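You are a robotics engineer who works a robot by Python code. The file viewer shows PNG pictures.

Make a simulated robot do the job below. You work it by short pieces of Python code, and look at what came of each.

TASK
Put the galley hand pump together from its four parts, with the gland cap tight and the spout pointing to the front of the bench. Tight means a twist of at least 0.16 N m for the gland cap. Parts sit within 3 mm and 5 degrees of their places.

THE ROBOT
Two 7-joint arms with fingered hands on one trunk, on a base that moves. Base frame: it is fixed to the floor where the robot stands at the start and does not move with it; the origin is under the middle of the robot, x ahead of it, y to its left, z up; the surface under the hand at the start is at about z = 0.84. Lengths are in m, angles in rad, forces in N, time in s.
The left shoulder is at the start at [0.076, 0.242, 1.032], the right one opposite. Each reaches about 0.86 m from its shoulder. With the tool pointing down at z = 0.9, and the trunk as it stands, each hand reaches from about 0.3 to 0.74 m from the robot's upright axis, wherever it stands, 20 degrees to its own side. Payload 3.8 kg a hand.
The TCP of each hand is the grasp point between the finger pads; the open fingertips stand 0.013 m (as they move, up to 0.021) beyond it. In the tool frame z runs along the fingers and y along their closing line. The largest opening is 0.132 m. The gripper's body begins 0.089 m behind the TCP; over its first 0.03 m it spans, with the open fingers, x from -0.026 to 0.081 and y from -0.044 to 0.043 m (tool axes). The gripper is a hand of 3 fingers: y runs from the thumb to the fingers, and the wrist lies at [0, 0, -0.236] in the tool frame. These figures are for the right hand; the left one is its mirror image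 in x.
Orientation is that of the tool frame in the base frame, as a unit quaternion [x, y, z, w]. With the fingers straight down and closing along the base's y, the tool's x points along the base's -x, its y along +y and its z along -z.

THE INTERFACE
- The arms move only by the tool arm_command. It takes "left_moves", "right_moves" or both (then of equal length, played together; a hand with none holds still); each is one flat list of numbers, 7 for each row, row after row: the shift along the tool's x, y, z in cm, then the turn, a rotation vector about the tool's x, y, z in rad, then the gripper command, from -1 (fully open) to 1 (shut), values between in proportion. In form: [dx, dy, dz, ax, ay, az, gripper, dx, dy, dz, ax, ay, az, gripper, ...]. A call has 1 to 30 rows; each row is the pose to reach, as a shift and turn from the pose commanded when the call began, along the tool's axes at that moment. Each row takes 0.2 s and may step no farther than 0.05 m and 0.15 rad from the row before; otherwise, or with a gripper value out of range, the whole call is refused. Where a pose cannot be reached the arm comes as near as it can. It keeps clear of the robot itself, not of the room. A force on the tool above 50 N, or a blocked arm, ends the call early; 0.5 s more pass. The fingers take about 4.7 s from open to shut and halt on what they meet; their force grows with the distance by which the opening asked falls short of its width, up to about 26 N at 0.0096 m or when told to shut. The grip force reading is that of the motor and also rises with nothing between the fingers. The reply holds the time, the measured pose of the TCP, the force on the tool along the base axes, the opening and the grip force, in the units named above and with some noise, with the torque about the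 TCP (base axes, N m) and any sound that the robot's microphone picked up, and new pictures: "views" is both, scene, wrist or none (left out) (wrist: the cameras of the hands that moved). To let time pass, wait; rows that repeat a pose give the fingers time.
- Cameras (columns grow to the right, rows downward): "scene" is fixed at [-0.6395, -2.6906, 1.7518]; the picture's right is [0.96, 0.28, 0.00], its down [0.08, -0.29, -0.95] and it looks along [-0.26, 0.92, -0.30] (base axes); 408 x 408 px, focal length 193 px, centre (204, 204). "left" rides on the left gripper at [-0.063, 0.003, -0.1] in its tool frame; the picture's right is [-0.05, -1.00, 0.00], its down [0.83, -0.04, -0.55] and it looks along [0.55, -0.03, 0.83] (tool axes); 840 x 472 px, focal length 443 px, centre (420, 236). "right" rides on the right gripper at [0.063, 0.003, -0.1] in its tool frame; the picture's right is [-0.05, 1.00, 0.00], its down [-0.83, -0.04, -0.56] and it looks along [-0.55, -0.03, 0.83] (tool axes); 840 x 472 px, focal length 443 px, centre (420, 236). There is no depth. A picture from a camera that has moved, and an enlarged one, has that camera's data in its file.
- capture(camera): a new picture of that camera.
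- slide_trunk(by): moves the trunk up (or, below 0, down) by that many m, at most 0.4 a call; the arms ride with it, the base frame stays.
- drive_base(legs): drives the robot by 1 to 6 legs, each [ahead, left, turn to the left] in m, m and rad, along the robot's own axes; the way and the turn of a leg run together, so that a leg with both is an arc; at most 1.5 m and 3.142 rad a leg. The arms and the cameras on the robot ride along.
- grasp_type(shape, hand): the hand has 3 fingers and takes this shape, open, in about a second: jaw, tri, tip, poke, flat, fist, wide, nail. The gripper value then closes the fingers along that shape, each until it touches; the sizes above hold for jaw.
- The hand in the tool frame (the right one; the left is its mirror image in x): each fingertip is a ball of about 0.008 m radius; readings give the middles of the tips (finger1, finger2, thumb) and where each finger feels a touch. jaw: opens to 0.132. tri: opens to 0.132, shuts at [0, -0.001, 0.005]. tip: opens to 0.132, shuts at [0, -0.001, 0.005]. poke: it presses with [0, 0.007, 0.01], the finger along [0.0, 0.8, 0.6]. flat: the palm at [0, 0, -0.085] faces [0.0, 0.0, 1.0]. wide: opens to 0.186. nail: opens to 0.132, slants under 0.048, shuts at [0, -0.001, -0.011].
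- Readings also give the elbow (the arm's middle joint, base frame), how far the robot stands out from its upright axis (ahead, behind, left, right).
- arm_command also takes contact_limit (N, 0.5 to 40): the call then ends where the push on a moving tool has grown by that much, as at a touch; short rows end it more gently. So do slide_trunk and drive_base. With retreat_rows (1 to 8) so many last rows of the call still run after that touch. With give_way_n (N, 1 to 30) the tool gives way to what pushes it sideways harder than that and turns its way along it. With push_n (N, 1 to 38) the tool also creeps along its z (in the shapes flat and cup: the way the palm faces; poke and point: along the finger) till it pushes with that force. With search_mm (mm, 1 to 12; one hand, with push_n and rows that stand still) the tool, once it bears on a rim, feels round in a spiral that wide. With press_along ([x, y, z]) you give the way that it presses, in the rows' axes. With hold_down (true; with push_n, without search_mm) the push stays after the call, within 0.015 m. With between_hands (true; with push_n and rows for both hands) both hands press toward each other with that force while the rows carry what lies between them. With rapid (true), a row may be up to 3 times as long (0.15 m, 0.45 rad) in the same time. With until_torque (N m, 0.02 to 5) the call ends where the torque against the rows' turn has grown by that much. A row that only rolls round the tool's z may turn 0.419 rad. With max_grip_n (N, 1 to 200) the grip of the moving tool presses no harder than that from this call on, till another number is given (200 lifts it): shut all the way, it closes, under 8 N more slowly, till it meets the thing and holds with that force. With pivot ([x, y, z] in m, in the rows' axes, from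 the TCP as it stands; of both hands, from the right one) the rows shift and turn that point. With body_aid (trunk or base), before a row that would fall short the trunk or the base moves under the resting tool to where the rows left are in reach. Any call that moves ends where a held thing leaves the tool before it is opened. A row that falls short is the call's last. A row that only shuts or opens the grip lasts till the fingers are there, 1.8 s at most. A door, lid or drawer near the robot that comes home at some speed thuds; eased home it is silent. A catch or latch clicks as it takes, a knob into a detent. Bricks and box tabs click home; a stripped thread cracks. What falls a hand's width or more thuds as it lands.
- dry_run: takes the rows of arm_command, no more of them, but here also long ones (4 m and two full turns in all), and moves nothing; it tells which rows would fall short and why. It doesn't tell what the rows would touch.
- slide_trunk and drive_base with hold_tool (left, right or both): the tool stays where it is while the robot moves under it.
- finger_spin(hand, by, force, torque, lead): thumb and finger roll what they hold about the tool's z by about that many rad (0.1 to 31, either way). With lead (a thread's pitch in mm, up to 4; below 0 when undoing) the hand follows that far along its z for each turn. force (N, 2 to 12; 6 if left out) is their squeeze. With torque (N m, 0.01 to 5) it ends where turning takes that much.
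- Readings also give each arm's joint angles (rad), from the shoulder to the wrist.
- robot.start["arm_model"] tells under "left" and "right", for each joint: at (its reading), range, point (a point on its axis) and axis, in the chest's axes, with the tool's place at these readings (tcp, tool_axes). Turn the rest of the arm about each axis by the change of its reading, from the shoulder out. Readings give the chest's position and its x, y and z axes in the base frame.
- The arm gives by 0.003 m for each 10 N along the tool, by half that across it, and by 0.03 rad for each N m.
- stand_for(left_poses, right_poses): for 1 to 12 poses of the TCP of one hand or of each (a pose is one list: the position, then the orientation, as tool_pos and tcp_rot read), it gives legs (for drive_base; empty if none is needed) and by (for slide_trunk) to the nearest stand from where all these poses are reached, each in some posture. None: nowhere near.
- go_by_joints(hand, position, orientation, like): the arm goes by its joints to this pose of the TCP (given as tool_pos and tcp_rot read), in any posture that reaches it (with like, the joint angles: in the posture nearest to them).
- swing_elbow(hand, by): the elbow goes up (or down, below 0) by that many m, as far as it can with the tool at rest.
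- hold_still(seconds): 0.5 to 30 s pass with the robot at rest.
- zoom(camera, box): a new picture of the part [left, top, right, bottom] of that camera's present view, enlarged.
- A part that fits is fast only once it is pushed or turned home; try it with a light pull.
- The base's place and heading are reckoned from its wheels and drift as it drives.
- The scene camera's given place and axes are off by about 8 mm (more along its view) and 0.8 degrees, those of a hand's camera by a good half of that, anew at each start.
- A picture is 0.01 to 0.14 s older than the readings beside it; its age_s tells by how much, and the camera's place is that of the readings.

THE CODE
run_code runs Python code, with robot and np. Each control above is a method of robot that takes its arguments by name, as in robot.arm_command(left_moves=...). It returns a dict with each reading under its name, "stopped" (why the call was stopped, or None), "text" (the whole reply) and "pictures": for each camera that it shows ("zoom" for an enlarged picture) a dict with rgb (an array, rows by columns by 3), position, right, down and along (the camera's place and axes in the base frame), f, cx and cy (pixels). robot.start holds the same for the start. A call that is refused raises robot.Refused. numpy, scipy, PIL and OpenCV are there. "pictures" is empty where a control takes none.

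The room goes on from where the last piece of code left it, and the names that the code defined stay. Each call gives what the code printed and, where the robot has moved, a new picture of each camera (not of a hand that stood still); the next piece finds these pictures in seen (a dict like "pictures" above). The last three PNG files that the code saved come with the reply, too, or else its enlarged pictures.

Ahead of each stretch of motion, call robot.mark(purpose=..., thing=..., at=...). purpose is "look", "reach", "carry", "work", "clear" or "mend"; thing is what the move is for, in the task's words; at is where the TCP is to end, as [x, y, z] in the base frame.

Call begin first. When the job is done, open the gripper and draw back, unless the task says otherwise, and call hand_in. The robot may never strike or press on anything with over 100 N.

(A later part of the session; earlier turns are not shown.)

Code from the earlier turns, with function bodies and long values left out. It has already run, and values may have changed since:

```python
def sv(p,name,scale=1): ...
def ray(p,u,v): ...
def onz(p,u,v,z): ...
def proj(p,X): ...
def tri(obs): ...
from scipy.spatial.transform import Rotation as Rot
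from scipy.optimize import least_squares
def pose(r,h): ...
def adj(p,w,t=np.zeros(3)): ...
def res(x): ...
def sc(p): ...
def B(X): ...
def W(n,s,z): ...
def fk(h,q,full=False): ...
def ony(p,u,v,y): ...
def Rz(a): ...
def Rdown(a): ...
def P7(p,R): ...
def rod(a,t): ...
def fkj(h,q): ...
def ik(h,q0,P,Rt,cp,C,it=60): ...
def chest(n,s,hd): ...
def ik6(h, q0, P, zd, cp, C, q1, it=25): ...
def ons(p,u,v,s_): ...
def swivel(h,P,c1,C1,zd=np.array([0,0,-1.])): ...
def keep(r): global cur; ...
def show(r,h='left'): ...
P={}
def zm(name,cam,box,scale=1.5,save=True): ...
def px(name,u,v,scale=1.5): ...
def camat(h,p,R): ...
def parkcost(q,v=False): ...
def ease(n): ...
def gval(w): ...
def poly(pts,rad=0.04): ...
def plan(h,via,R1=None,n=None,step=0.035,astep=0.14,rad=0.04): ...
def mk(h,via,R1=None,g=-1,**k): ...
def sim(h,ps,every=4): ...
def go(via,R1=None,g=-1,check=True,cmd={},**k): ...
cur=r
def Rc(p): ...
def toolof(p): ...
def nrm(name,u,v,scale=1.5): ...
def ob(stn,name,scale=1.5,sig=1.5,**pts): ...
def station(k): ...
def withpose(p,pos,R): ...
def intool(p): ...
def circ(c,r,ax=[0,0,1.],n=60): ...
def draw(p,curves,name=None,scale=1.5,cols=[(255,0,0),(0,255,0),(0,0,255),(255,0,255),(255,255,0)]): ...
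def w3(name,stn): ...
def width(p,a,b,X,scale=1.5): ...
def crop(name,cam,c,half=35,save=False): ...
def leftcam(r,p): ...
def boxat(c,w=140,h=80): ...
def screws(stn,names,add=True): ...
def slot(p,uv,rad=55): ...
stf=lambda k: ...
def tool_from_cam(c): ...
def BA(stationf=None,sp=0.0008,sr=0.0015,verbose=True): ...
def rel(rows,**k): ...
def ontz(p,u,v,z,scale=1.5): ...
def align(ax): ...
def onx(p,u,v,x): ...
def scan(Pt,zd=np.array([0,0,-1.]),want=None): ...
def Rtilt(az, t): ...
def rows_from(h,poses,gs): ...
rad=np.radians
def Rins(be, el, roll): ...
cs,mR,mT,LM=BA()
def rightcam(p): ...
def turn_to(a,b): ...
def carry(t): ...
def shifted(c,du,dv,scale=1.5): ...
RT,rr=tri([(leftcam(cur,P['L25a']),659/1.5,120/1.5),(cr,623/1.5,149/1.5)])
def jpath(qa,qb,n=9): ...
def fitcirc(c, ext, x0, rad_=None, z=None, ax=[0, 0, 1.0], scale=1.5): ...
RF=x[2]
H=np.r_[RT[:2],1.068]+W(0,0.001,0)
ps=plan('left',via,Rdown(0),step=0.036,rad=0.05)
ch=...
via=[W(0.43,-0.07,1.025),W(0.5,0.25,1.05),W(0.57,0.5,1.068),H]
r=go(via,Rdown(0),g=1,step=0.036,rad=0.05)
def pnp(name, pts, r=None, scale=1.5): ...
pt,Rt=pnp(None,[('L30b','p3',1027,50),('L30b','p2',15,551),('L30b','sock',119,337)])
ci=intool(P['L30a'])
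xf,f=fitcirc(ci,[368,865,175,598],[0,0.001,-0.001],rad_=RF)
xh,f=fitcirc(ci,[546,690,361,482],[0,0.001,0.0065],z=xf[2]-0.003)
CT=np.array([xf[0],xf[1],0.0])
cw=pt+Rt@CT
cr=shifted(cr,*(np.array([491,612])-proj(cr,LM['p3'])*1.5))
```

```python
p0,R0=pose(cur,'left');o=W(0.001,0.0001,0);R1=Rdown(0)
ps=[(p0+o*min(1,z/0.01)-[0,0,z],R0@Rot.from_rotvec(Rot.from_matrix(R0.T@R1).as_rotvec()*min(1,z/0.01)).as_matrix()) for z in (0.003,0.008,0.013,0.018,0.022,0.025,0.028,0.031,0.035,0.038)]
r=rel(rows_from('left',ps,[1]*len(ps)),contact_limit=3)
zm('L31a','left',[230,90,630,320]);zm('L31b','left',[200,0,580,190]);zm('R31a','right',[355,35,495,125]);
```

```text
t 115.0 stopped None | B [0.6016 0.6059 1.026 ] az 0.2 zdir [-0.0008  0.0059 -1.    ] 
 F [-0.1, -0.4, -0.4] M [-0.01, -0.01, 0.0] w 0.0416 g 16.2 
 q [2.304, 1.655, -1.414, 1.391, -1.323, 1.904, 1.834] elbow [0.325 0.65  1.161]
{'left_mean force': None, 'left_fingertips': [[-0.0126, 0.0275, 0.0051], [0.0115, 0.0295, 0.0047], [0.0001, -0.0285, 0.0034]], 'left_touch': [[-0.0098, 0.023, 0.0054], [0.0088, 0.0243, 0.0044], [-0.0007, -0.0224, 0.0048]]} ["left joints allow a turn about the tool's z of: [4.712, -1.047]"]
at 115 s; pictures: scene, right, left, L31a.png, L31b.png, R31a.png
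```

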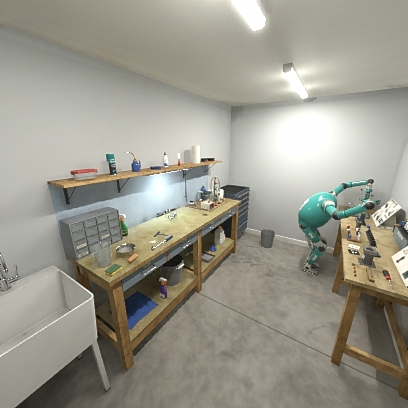

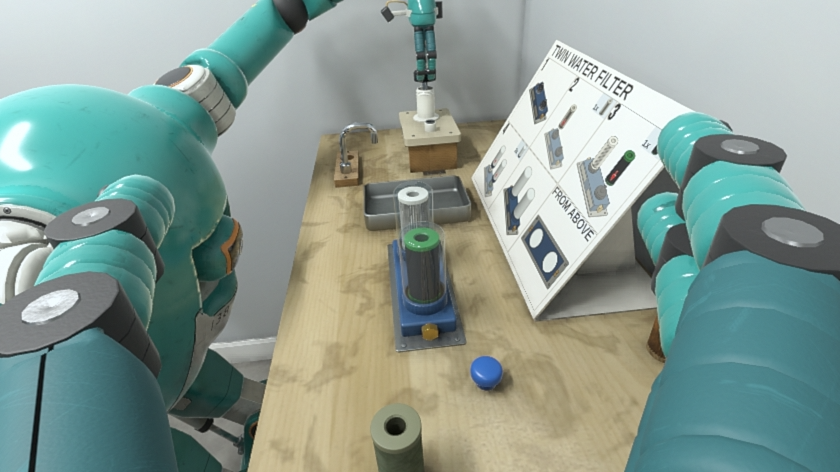

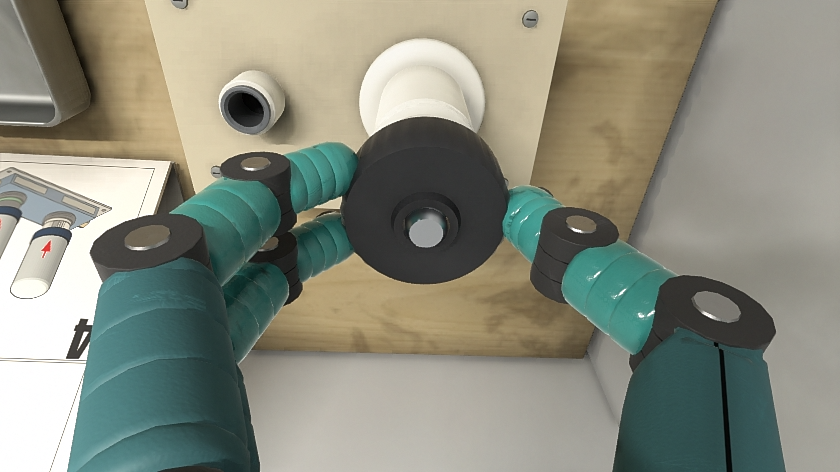

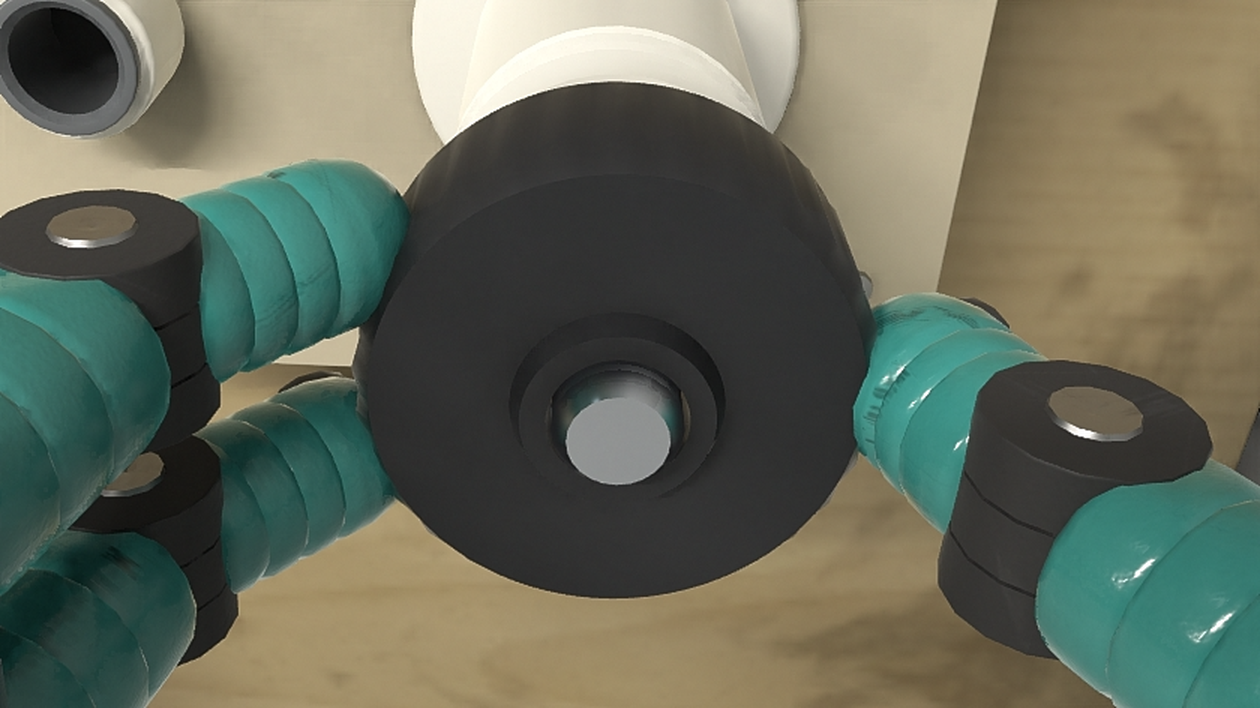

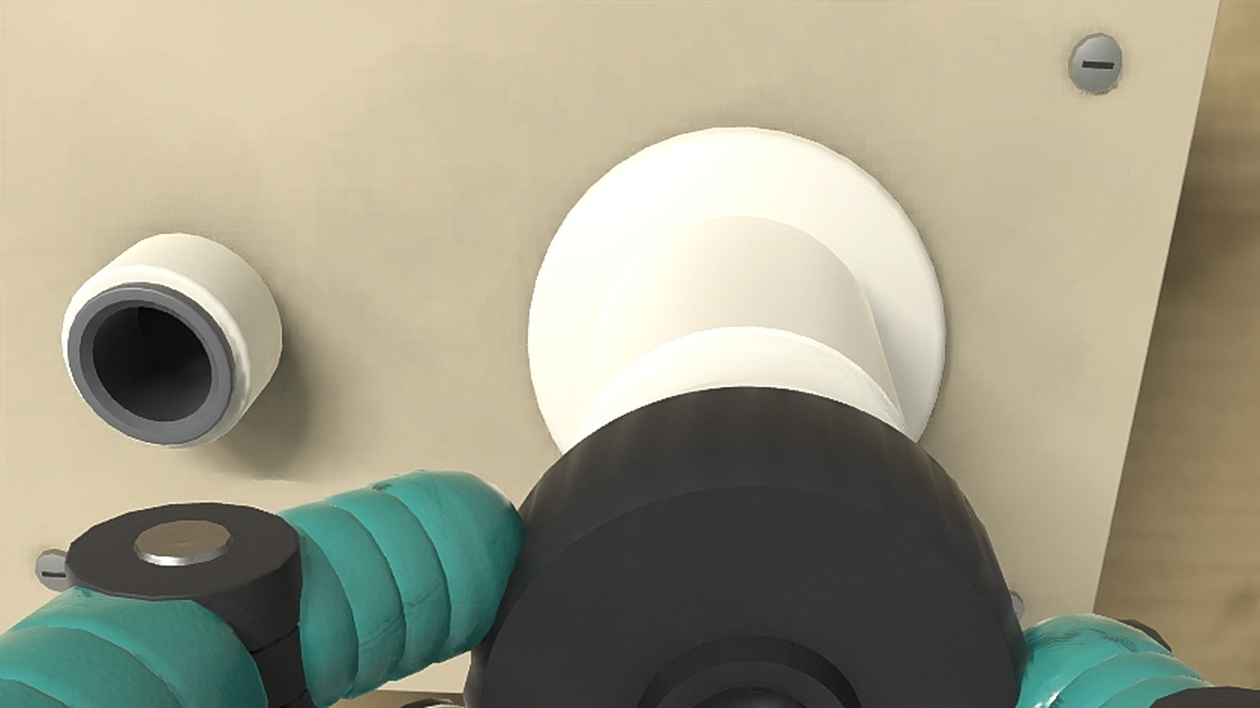

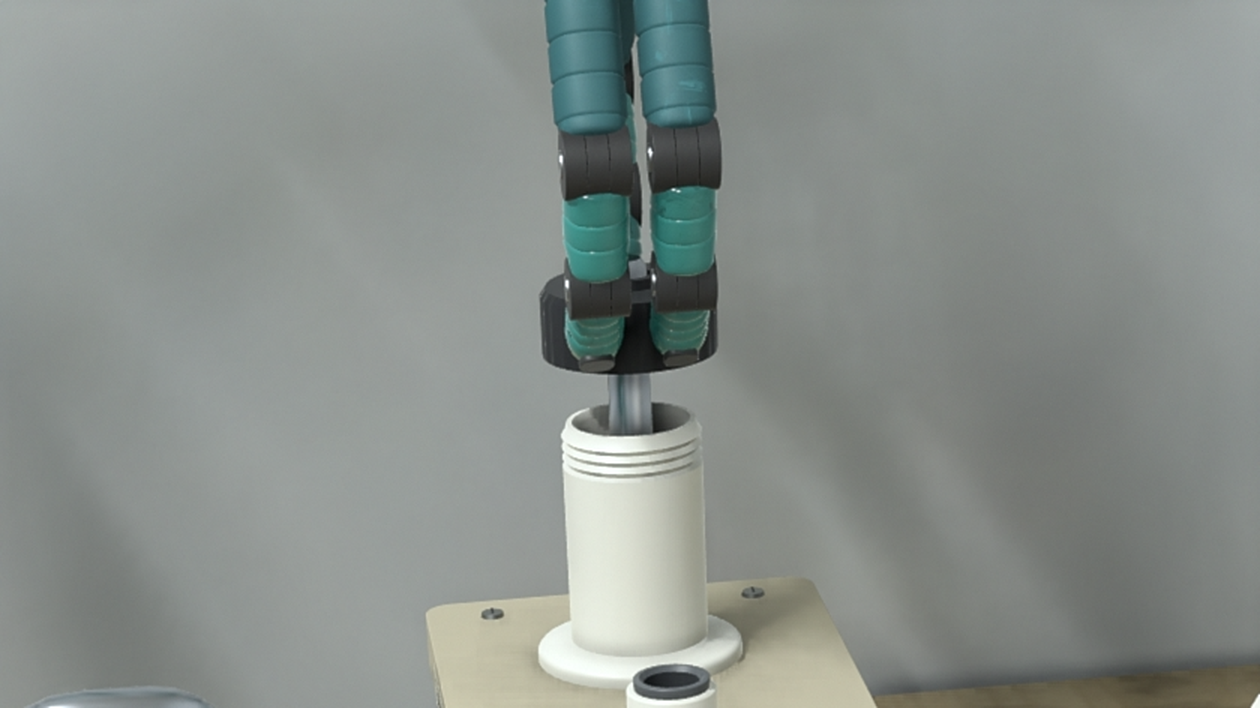

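```python
PV=[0.001,0.0012,0.0]
e=ease(10)
r=rel([[-0.05*s,0,1.5*s,0,0,-1.0*s,1] for s in e],pivot=PV,contact_limit=4)
if r['stopped'] is None:
    r=rel([[0,0,z,0,0,0,1] for z in np.arange(0.15,2.0,0.15)],contact_limit=3)
zm('L32a','left',[230,90,630,320]);zm('R32a','right',[355,35,495,125]);
```

```text
t 117.3 stopped None | B [0.6011 0.6034 1.011 ] az 57.3 zdir [ 0.0016  0.0112 -0.9999] 
 F [-0.3, 0.8, -0.2] M [-0.01, 0.02, -0.04] w 0.0416 g 15.8 
 q [2.26, 1.672, -1.403, 1.436, -1.323, 1.868, 2.848] elbow [0.32  0.653 1.156]
{'left_mean force': None, 'left_fingertips': [[-0.0126, 0.0275, 0.0051], [0.0115, 0.0295, 0.0047], [0.0001, -0.0285, 0.0034]], 'left_touch': [[-0.0093, 0.023, 0.0048], [0.0096, 0.0233, 0.0047], [0.0003, -0.0234, 0.0049]]} ["left joints allow a turn about the tool's z of: [5.76, -0.175]"]
t 119.2 stopped stopped in row 7 (left hand): the force on the tool changed by as much as was asked; the commanded pose now lies on the row's line, as far along as the tool got | B [0.6005 0.605  1.0052] az 57.1 zdir [ 0.0017  0.0112 -0.9999] 
 F [0.1, 0.7, 1.2] M [0.06, 0.0, 0.0] w 0.0416 g 16.0 
 q [2.244, 1.677, -1.405, 1.449, -1.323, 1.85, 2.848] elbow [0.319 0.656 1.154]
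{'left_mean force': None, 'left_fingertips': [[-0.0126, 0.0275, 0.0051], [0.0115, 0.0295, 0.0047], [0.0001, -0.0285, 0.0034]], 'left_touch': [[-0.0093, 0.0225, 0.0051], [0.0096, 0.0235, 0.0058], [0.0003, -0.0229, 0.005]]} ["left joints allow a turn about the tool's z of: [5.76, -0.175]", "stopped in row 7 (left hand): the force on the tool changed by as much as was asked; the commanded pose now lies on the row's line, as far along as the tool got"]
at 119 s; pictures: scene, right, left, L32a.png, R32a.png
```

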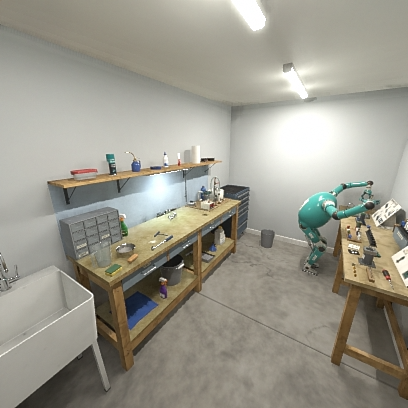

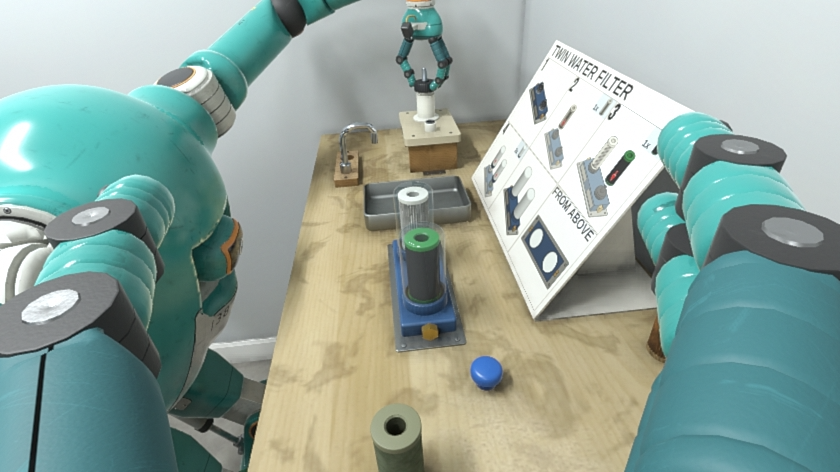

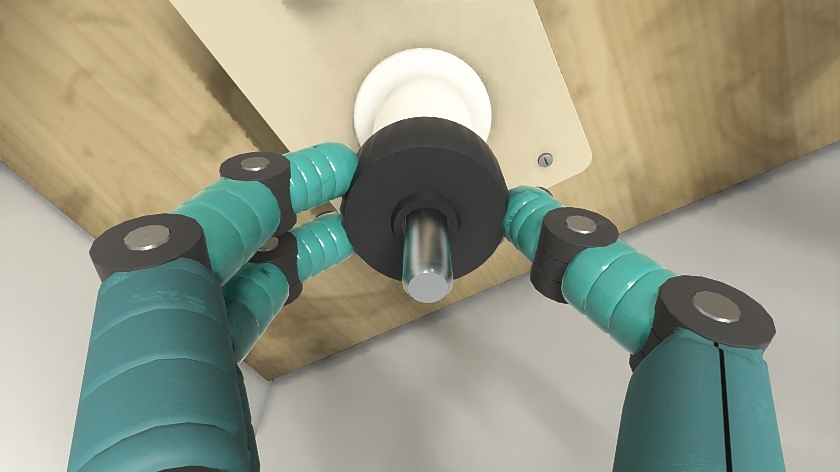

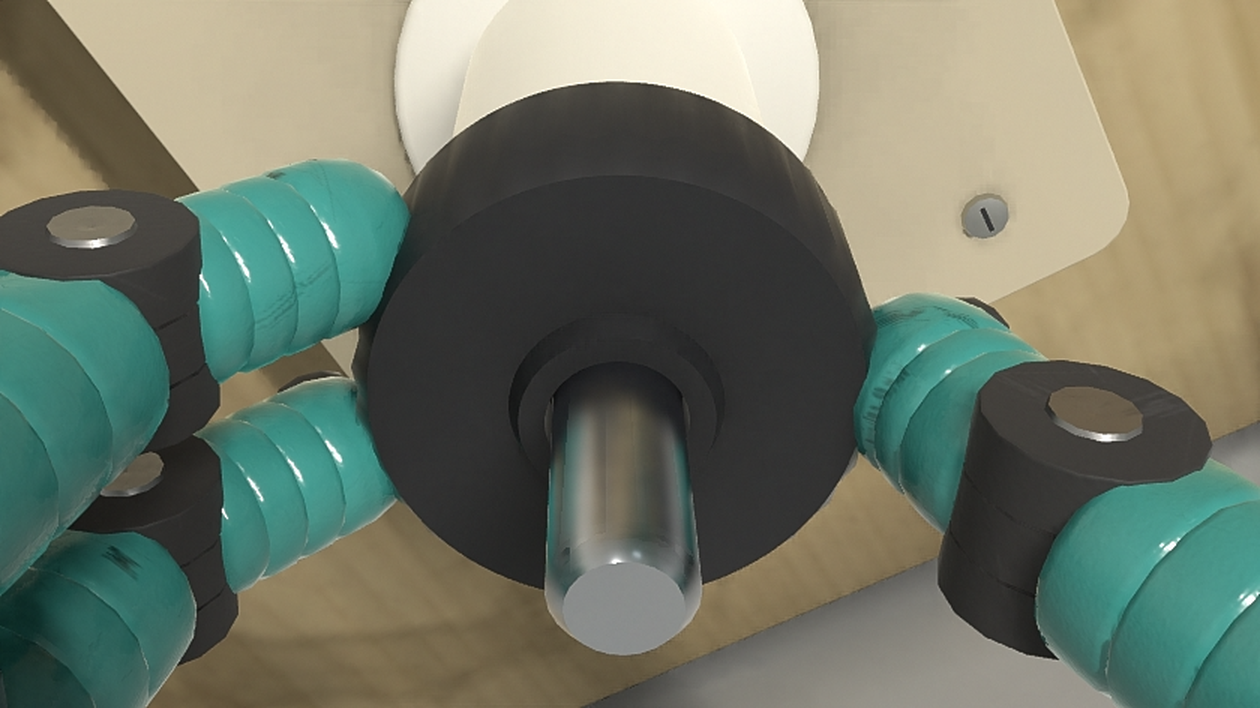

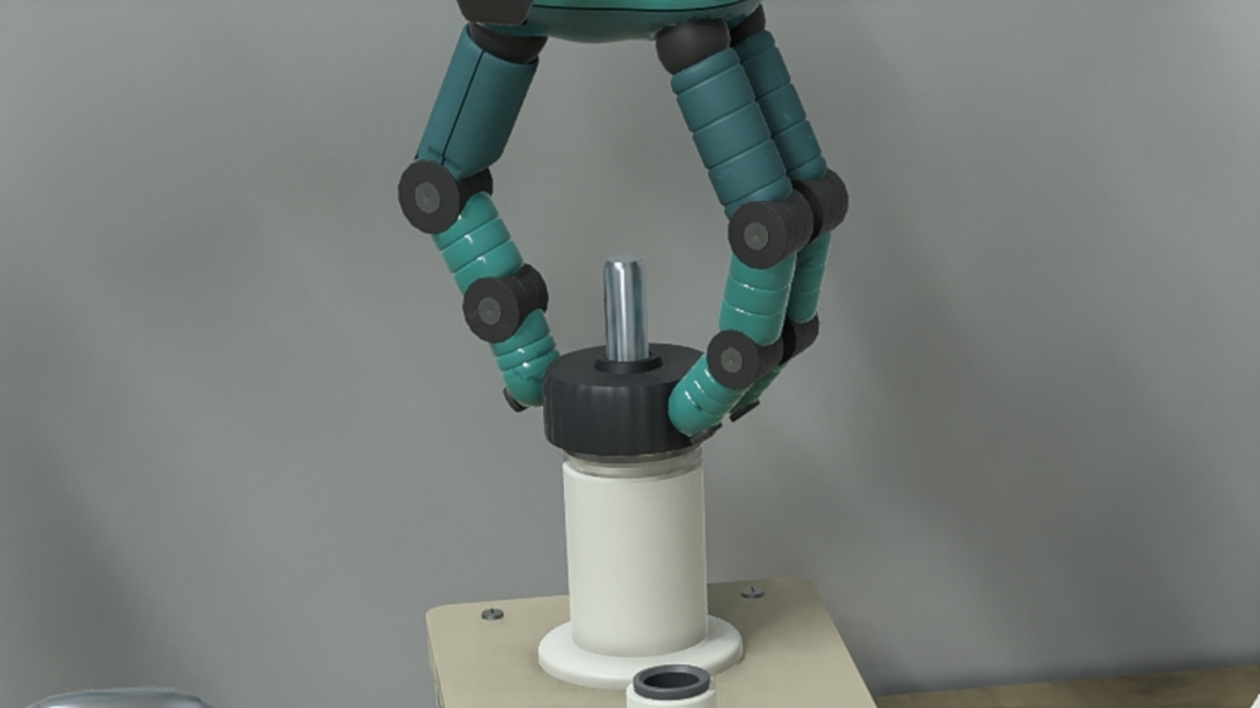

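```python
pt,Rt=pnp(None,[('L32a','p3',986,219)])
cw=pt+Rt@(CT+[0,0,0.017]);print('cap bottom - bar',B(cw-LM['bar']))
zm('L32b','left',[300,20,620,200],save=False)
c=withpose(P['L32b'],pt+Rt@mT,Rt@mR)
c8=w3('L8b','L8');x,f=fitcirc(c8,[541,1017,44,None],[*LM['bar'][:2],0.029],z=0.925);print('flange',B(x),f,'bar',B(LM['bar']))
x2,f=fitcirc(c8,[594,926,294,629],[*LM['bar'][:2],0.017],z=0.9906);print('mouth',B(x2),f)
_=draw(c,[circ([x[0],x[1],0.925],x[2]),circ(cw,0.0243,Rt[:,2])],'o.png')
cr=withpose(P['R32a'],*cs['R8']);cr=shifted(cr,*(np.array([492,612])-proj(cr,LM['p3'])*1.5))
print('right: cap left edge',ons(cr,545/1.5,438/1.5,0.605),'barrel',ons(cr,563/1.5,470/1.5,0.605),ons(cr,703/1.5,463/1.5,0.605))
```

```text
pnp [-0.  0.  0.] [-0.0004 -0.0005 -0.0002] [ 0.  -0.2]
cap bottom - bar [ 0.0008  0.0001 -0.0027]
flange [0.6014 0.605  0.0298] [-0.  0.  0.] bar [0.6009 0.6049 0.9906]
mouth [0.6015 0.6049 0.0168] [-0.1  0.1  0.1 -0.1]
right: cap left edge [0.5771 0.605  0.9875] barrel [0.5818 0.605  0.9781] [0.622  0.605  0.9769]
at 119 s; pictures: o.png
```

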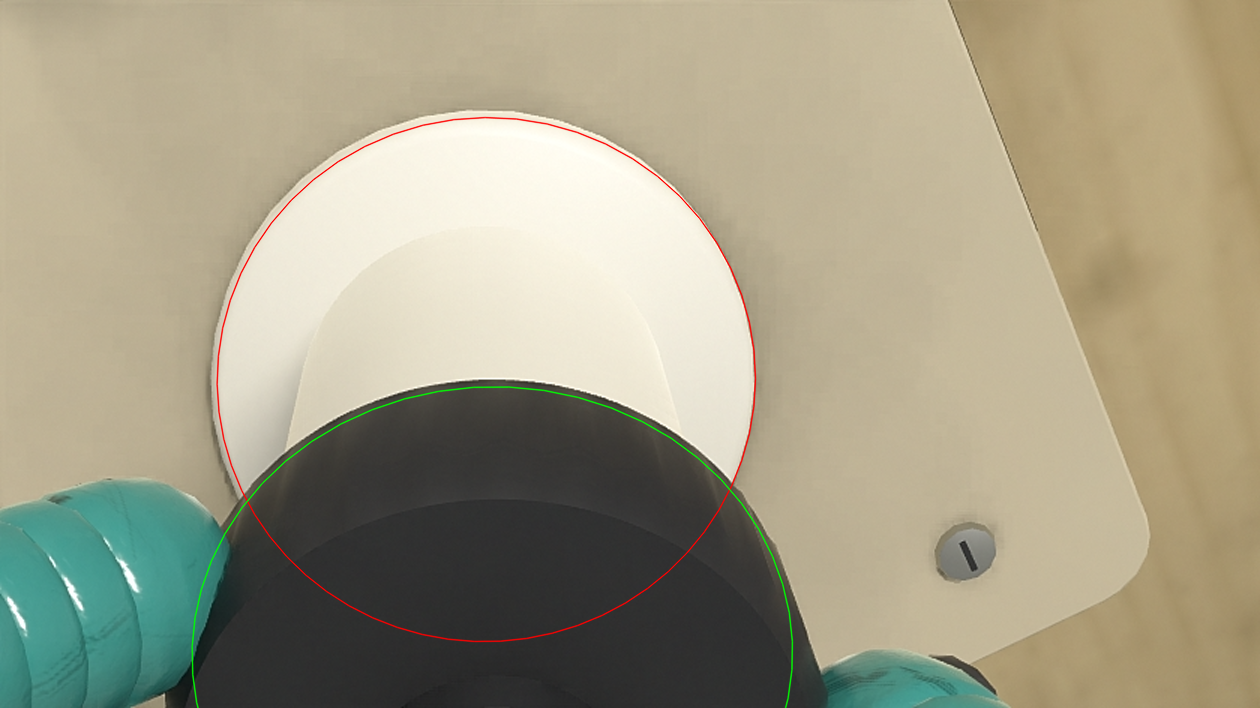

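```python
robot.mark(purpose='work',thing='gland cap',at=[float(a) for a in LM['bar']+[0,0,0.006]])
r=rel([[0,0,0,-0.0035,-0.008,0,1]]*3,push_n=3,max_grip_n=24)
r=rel([[0,0,0,0,0,a,1] for a in (0.1,0.3,0.55,0.8,1.05,1.3,1.55,1.8,2.0)],pivot=PV,push_n=3,until_torque=0.18)
zm('L33a','left',[230,90,630,320]);zm('R33a','right',[355,35,495,125]);
```

```text
t 119.9 stopped None | B [0.6004 0.605  1.0053] az 57.3 zdir [-0.0048 -0.0036 -1.    ] 
 F [1.2, 0.3, 2.7] M [0.15, 0.1, -0.03] w 0.0407 g 24.0 
 q [2.243, 1.677, -1.403, 1.436, -1.312, 1.85, 2.847] elbow [0.319 0.656 1.154]
{'left_mean force': [0.91, 0.03, 2.63], 'left_fingertips': [[-0.0126, 0.0275, 0.0051], [0.0115, 0.0295, 0.0047], [-0.0001, -0.0275, 0.0044]], 'left_touch': [[-0.0104, 0.0228, 0.0051], [0.0094, 0.0242, 0.0049], [-0.0005, -0.0226, 0.0054]]} ["left joints allow a turn about the tool's z of: [5.76, -0.175]"]
t 122.2 stopped None | B [0.6021 0.6069 1.0035] az -57.4 zdir [ 0.0084  0.0054 -0.9999] 
 F [0.4, -0.5, 2.7] M [0.03, -0.12, 0.02] w 0.04 g 23.7 
 q [2.112, 1.669, -1.236, 1.438, -1.351, 1.876, 0.852] elbow [0.32  0.657 1.142]
{'left_mean force': None, 'left_fingertips': [[-0.0126, 0.0275, 0.0051], [0.0114, 0.0281, 0.0046], [-0.0001, -0.0275, 0.0044]], 'left_touch': [[-0.0104, 0.0222, 0.0048], [0.0096, 0.0238, 0.0043], [0.0007, -0.0229, 0.0052]]} ["left joints allow a turn about the tool's z of: [3.84, -2.094]"]
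at 122 s; pictures: scene, right, left, L33a.png, R33a.png
```

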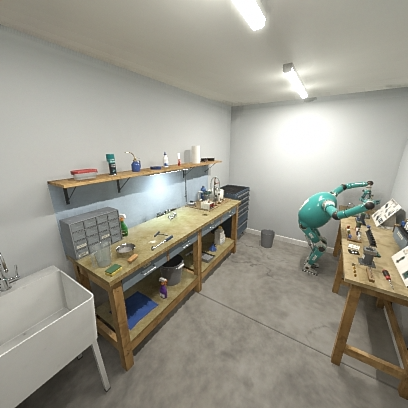

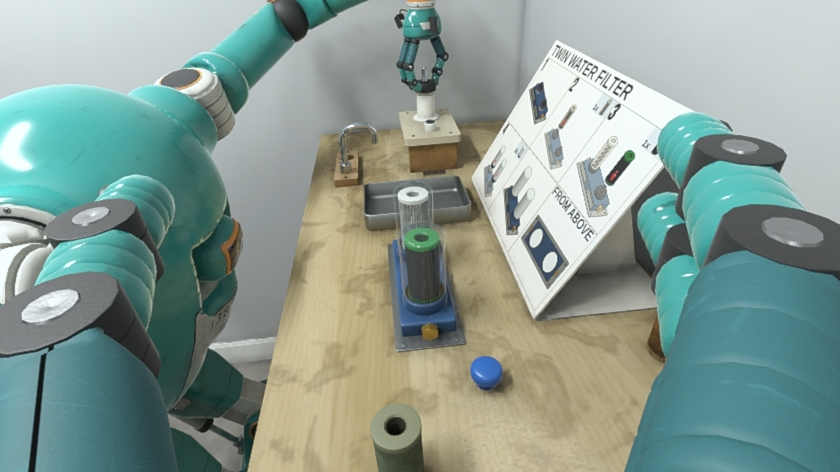

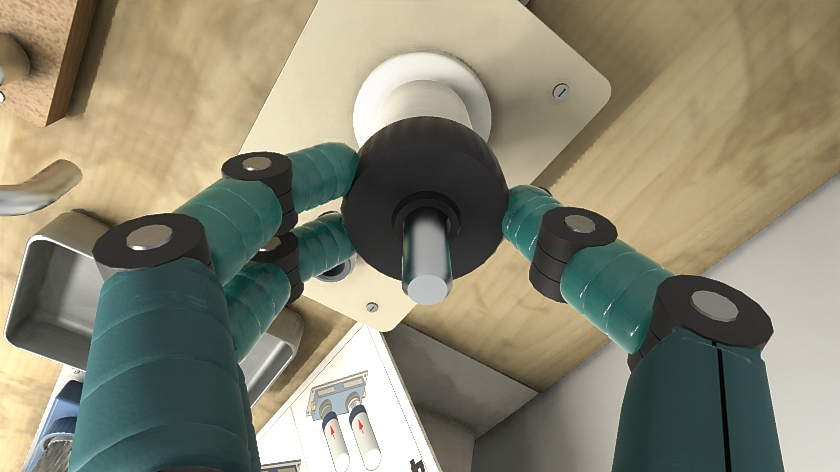

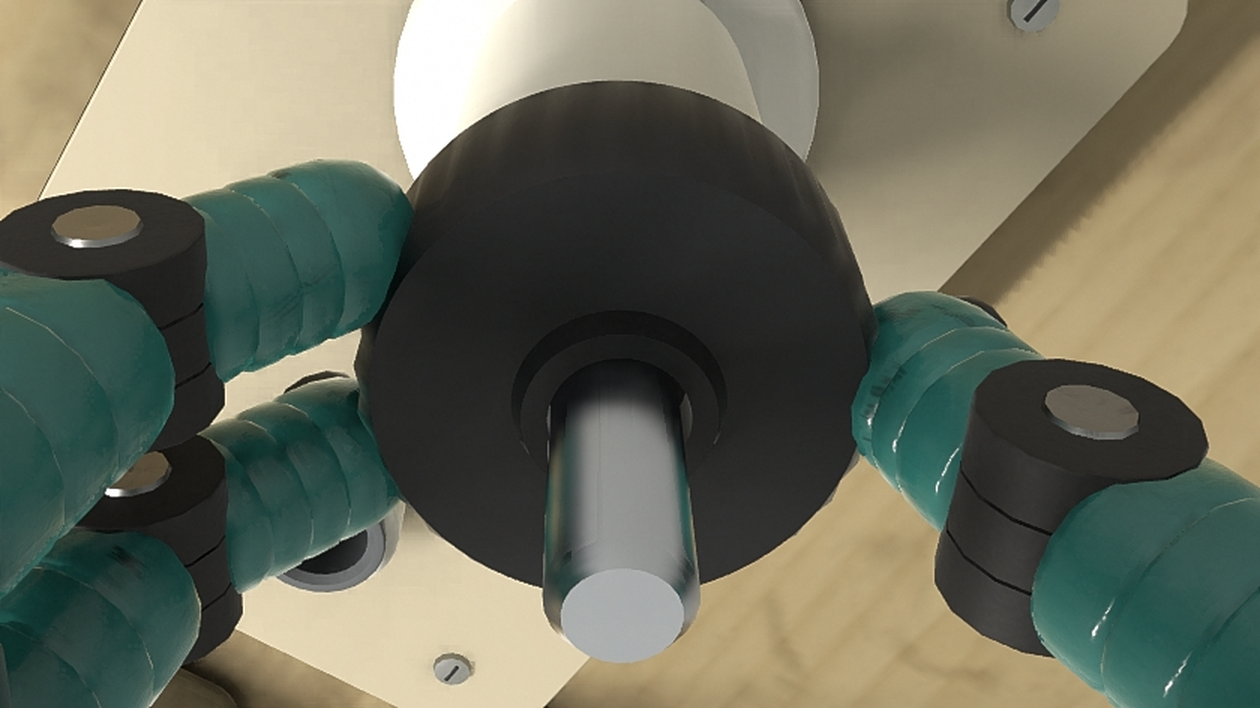

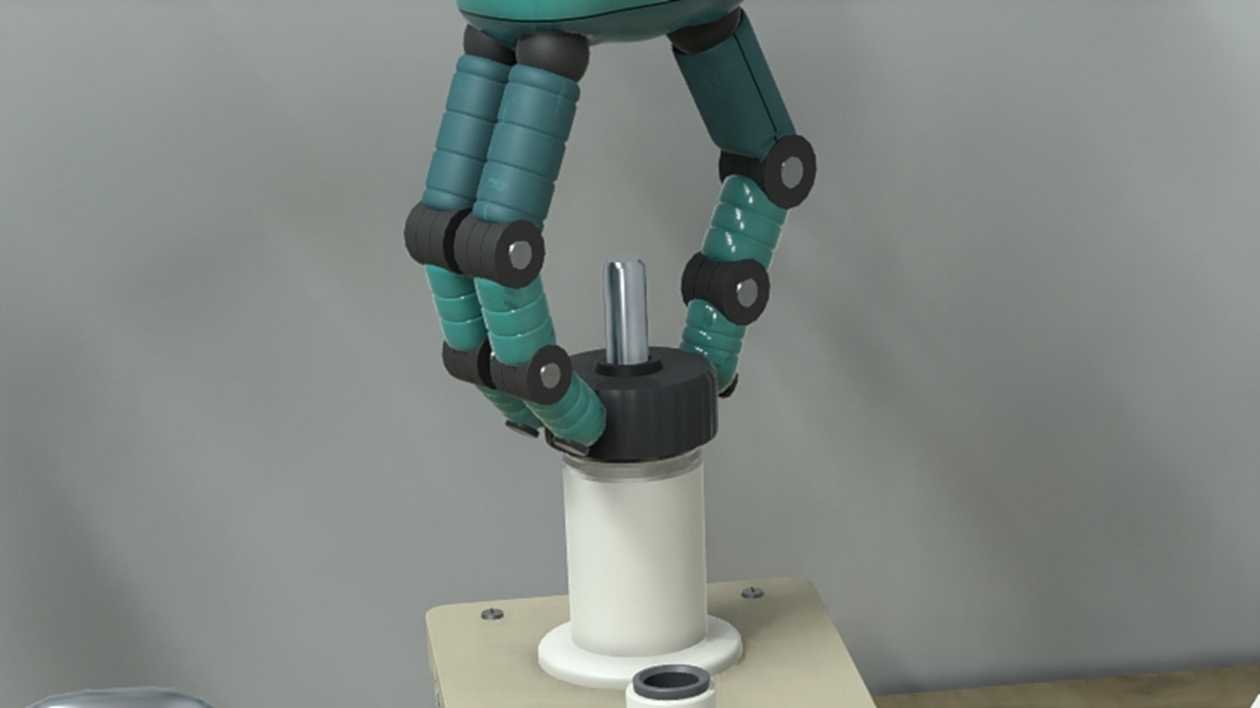

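```python
r=rel([[0,0,0,0,0,3.7*s,1] for s in ease(24)],pivot=PV,push_n=3,until_torque=0.09)
zm('R34a','right',[355,35,495,125]);
```

```text
t 127.3 stopped None | B [0.601  0.6047 1.0019] az 90.8 zdir [ 0.0016 -0.0012 -1.    ] 
 F [1.1, 0.6, 3.8] M [0.08, 0.18, 0.02] w 0.04 g 24.1 
 q [1.902, 1.642, -0.962, 1.438, -1.396, 1.941, -2.827] elbow [0.327 0.655 1.124]
{'left_mean force': None, 'left_fingertips': [[-0.0126, 0.0275, 0.0051], [0.0119, 0.029, 0.0053], [-0.0001, -0.0275, 0.0044]], 'left_touch': [[-0.0103, 0.0228, 0.0046], [0.0088, 0.0231, 0.0054], [0.0001, -0.0225, 0.0045]]} ["left joints allow a turn about the tool's z of: [0.175, -5.76]"]
at 127 s; pictures: scene, right, left, R34a.png
```

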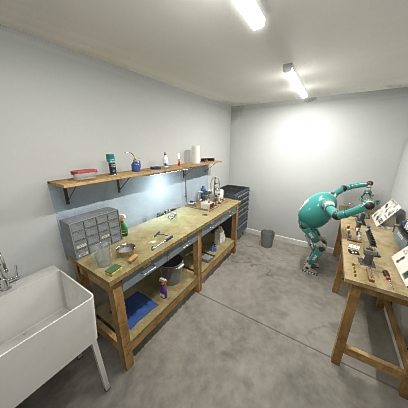

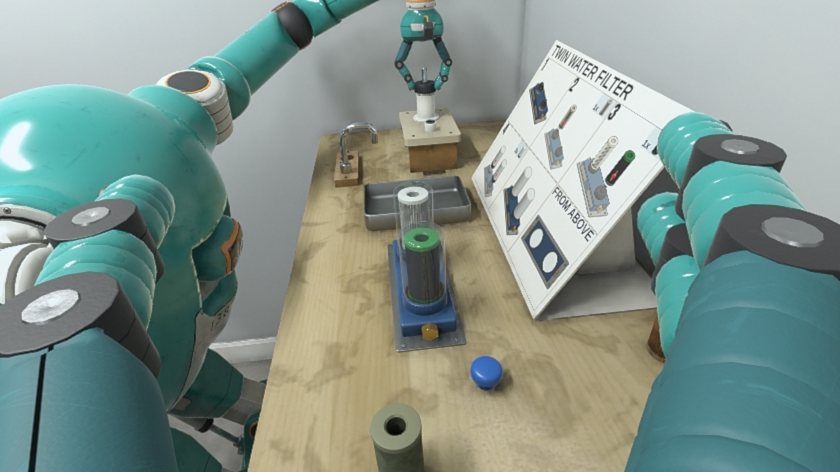

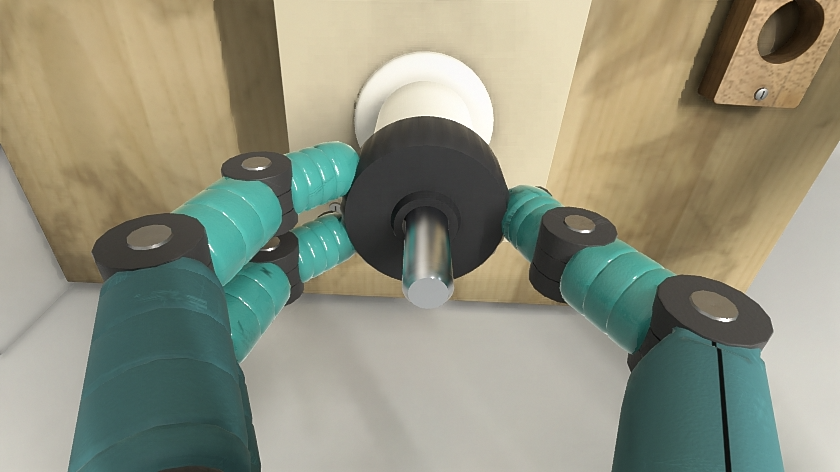

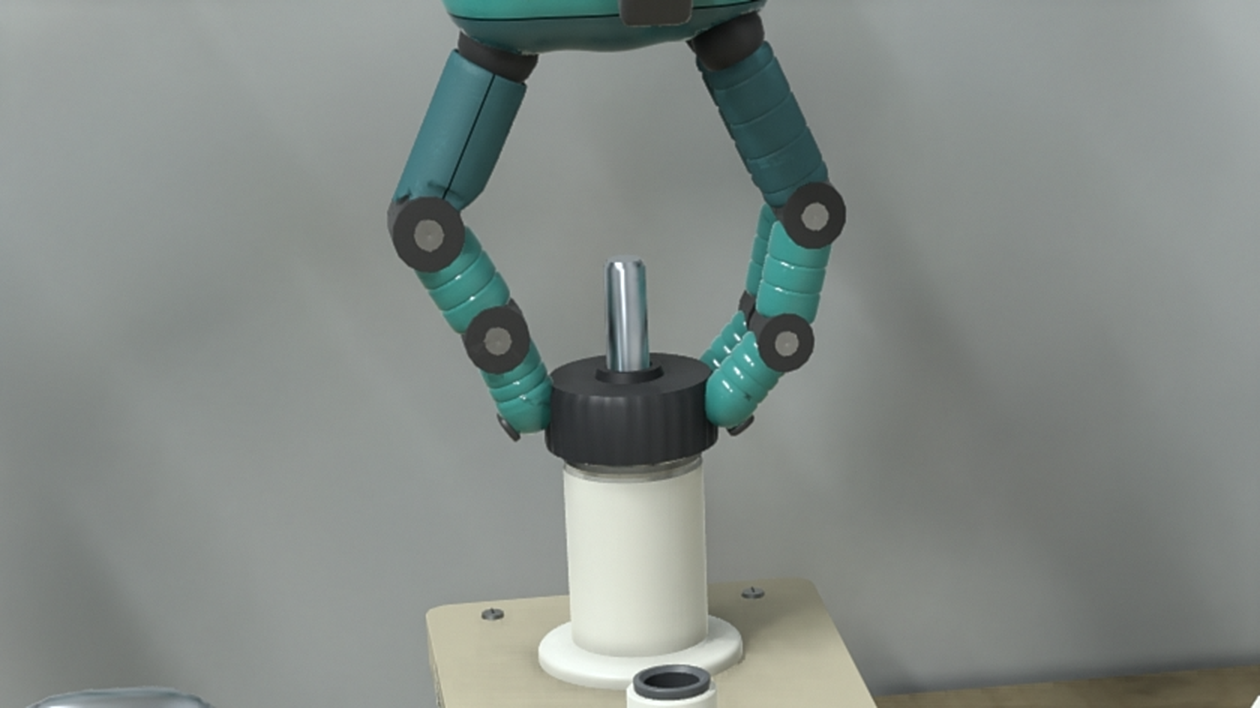

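```python
def stroke(dz=0.0,back=5.6,fwd=5.6,thr=0.09):
    g=gval(0.058)
    rows=[[0,0,0,0,0,0,g]]+[[0,0,0,0,0,-back*s,g] for s in ease(17)]
    r=rel(rows)
    if r['stopped']: return r
    r=rel([[0,0,dz,0,0,0,1]]*2,max_grip_n=24)
    if r['stopped'] or r['left_width']>0.045: return r
    return rel([[0,0,0,0,0,fwd*s,1] for s in ease(30)],pivot=PV,push_n=3,until_torque=thr)
g=gval(0.058)
r=rel([[0,0,0,0,0,0,g]]+[[0,0,0,0,0,-5.6*s,g] for s in ease(17)])
zm('L35a','left',[230,90,630,320]);
```

```text
t 132.1 stopped None | B [0.5993 0.6034 1.0017] az 51.8 zdir [ 0.0033  0.0022 -1.    ] 
 F [-0.4, 0.0, 0.6] M [0.01, 0.0, -0.01] w 0.0577 g 0.0 
 q [1.995, 1.662, -1.087, 1.447, -1.372, 1.908, 2.77] elbow [0.325 0.658 1.128]
{'left_mean force': None, 'left_fingertips': [[-0.0121, 0.0371, 0.0048], [0.0125, 0.0375, 0.0047], [0.0003, -0.0383, 0.0044]], 'left_touch': None} ["left joints allow a turn about the tool's z of: [5.76, -0.175]"]
at 132 s; pictures: scene, left, L35a.png
```

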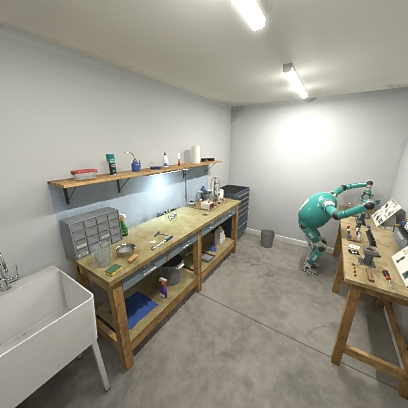

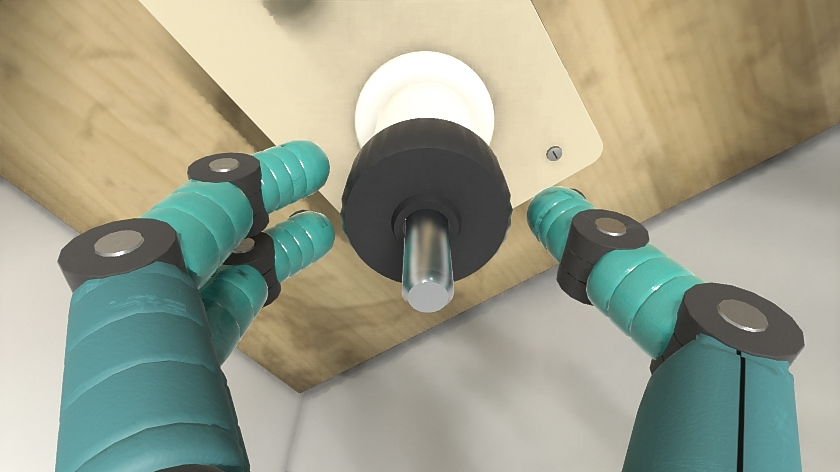

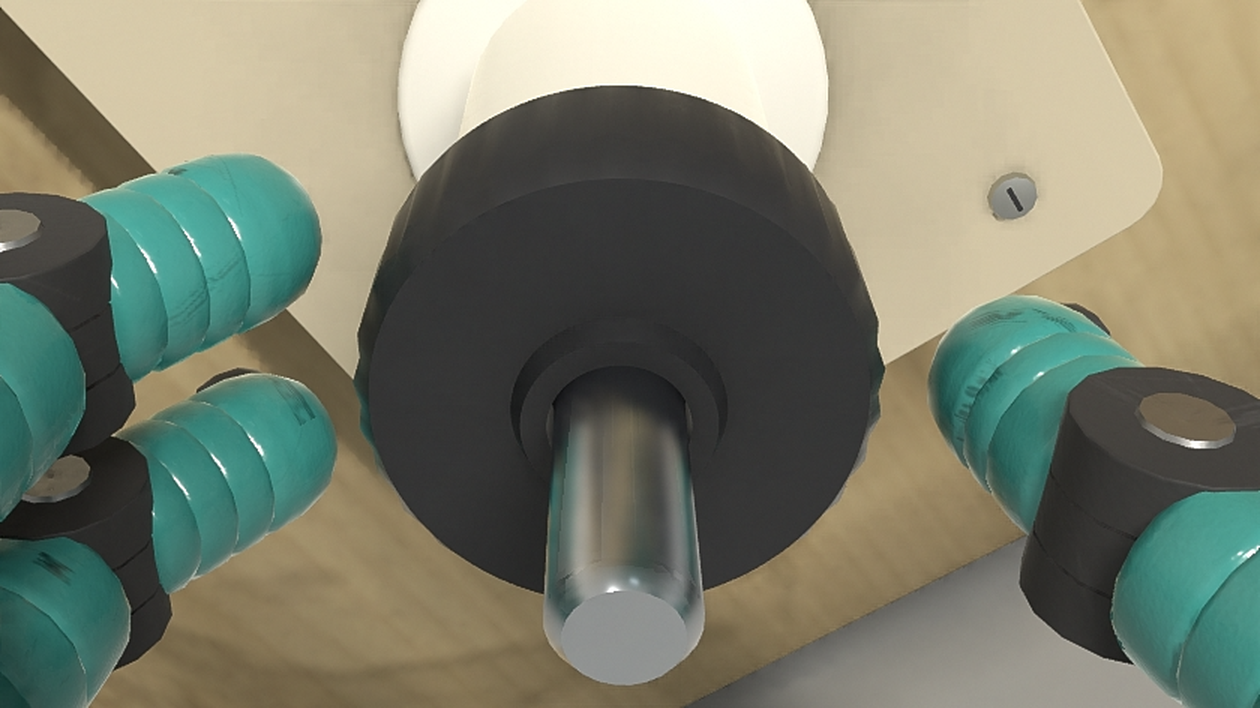

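```python
r=rel([[0.08,0,0.2,0,0,0,1]]*2,max_grip_n=24)
PV=[0.0006,0.001,0.0]
if r['stopped'] is None and r['left_width']<0.045:
    r=rel([[0,0,0,0,0,5.6*s,1] for s in ease(30)],pivot=PV,push_n=3,until_torque=0.09)
zm('R36a','right',[355,35,495,125]);
```

```text
t 132.9 stopped None | B [0.6001 0.6043 0.9982] az 51.7 zdir [ 0.005   0.0033 -1.    ] 
 F [0.2, 0.0, -0.2] M [-0.02, 0.01, 0.01] w 0.0427 g 7.9 
 q [1.99, 1.663, -1.087, 1.45, -1.37, 1.902, 2.766] elbow [0.325 0.658 1.13 ]
{'left_mean force': None, 'left_fingertips': [[-0.0118, 0.0293, 0.0045], [0.0128, 0.0301, 0.0046], [-0.0001, -0.0314, 0.004]], 'left_touch': [[-0.0079, 0.0229, 0.0053], [0.0088, 0.0239, 0.0055], [-0.0001, -0.0229, 0.0044]]} ["left joints allow a turn about the tool's z of: [5.76, -0.175]"]
t 139.2 stopped None | B [0.6006 0.6053 0.9963] az 90.6 zdir [ 0.0004 -0.0028 -1.    ] 
 F [-2.3, 0.5, 2.7] M [-0.03, -0.07, 0.03] w 0.0413 g 24.0 
 q [1.745, 1.609, -0.756, 1.438, -1.447, 1.986, -2.819] elbow [0.334 0.66  1.108]
{'left_mean force': None, 'left_fingertips': [[-0.0121, 0.028, 0.0051], [0.0125, 0.0274, 0.0046], [0.0001, -0.0288, 0.0042]], 'left_touch': [[-0.009, 0.023, 0.005], [0.0094, 0.0239, 0.0047], [0.0002, -0.0227, 0.0034]]} ["left joints allow a turn about the tool's z of: [0.175, -5.76]"]
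at 139 s; pictures: scene, right, left, R36a.png
```

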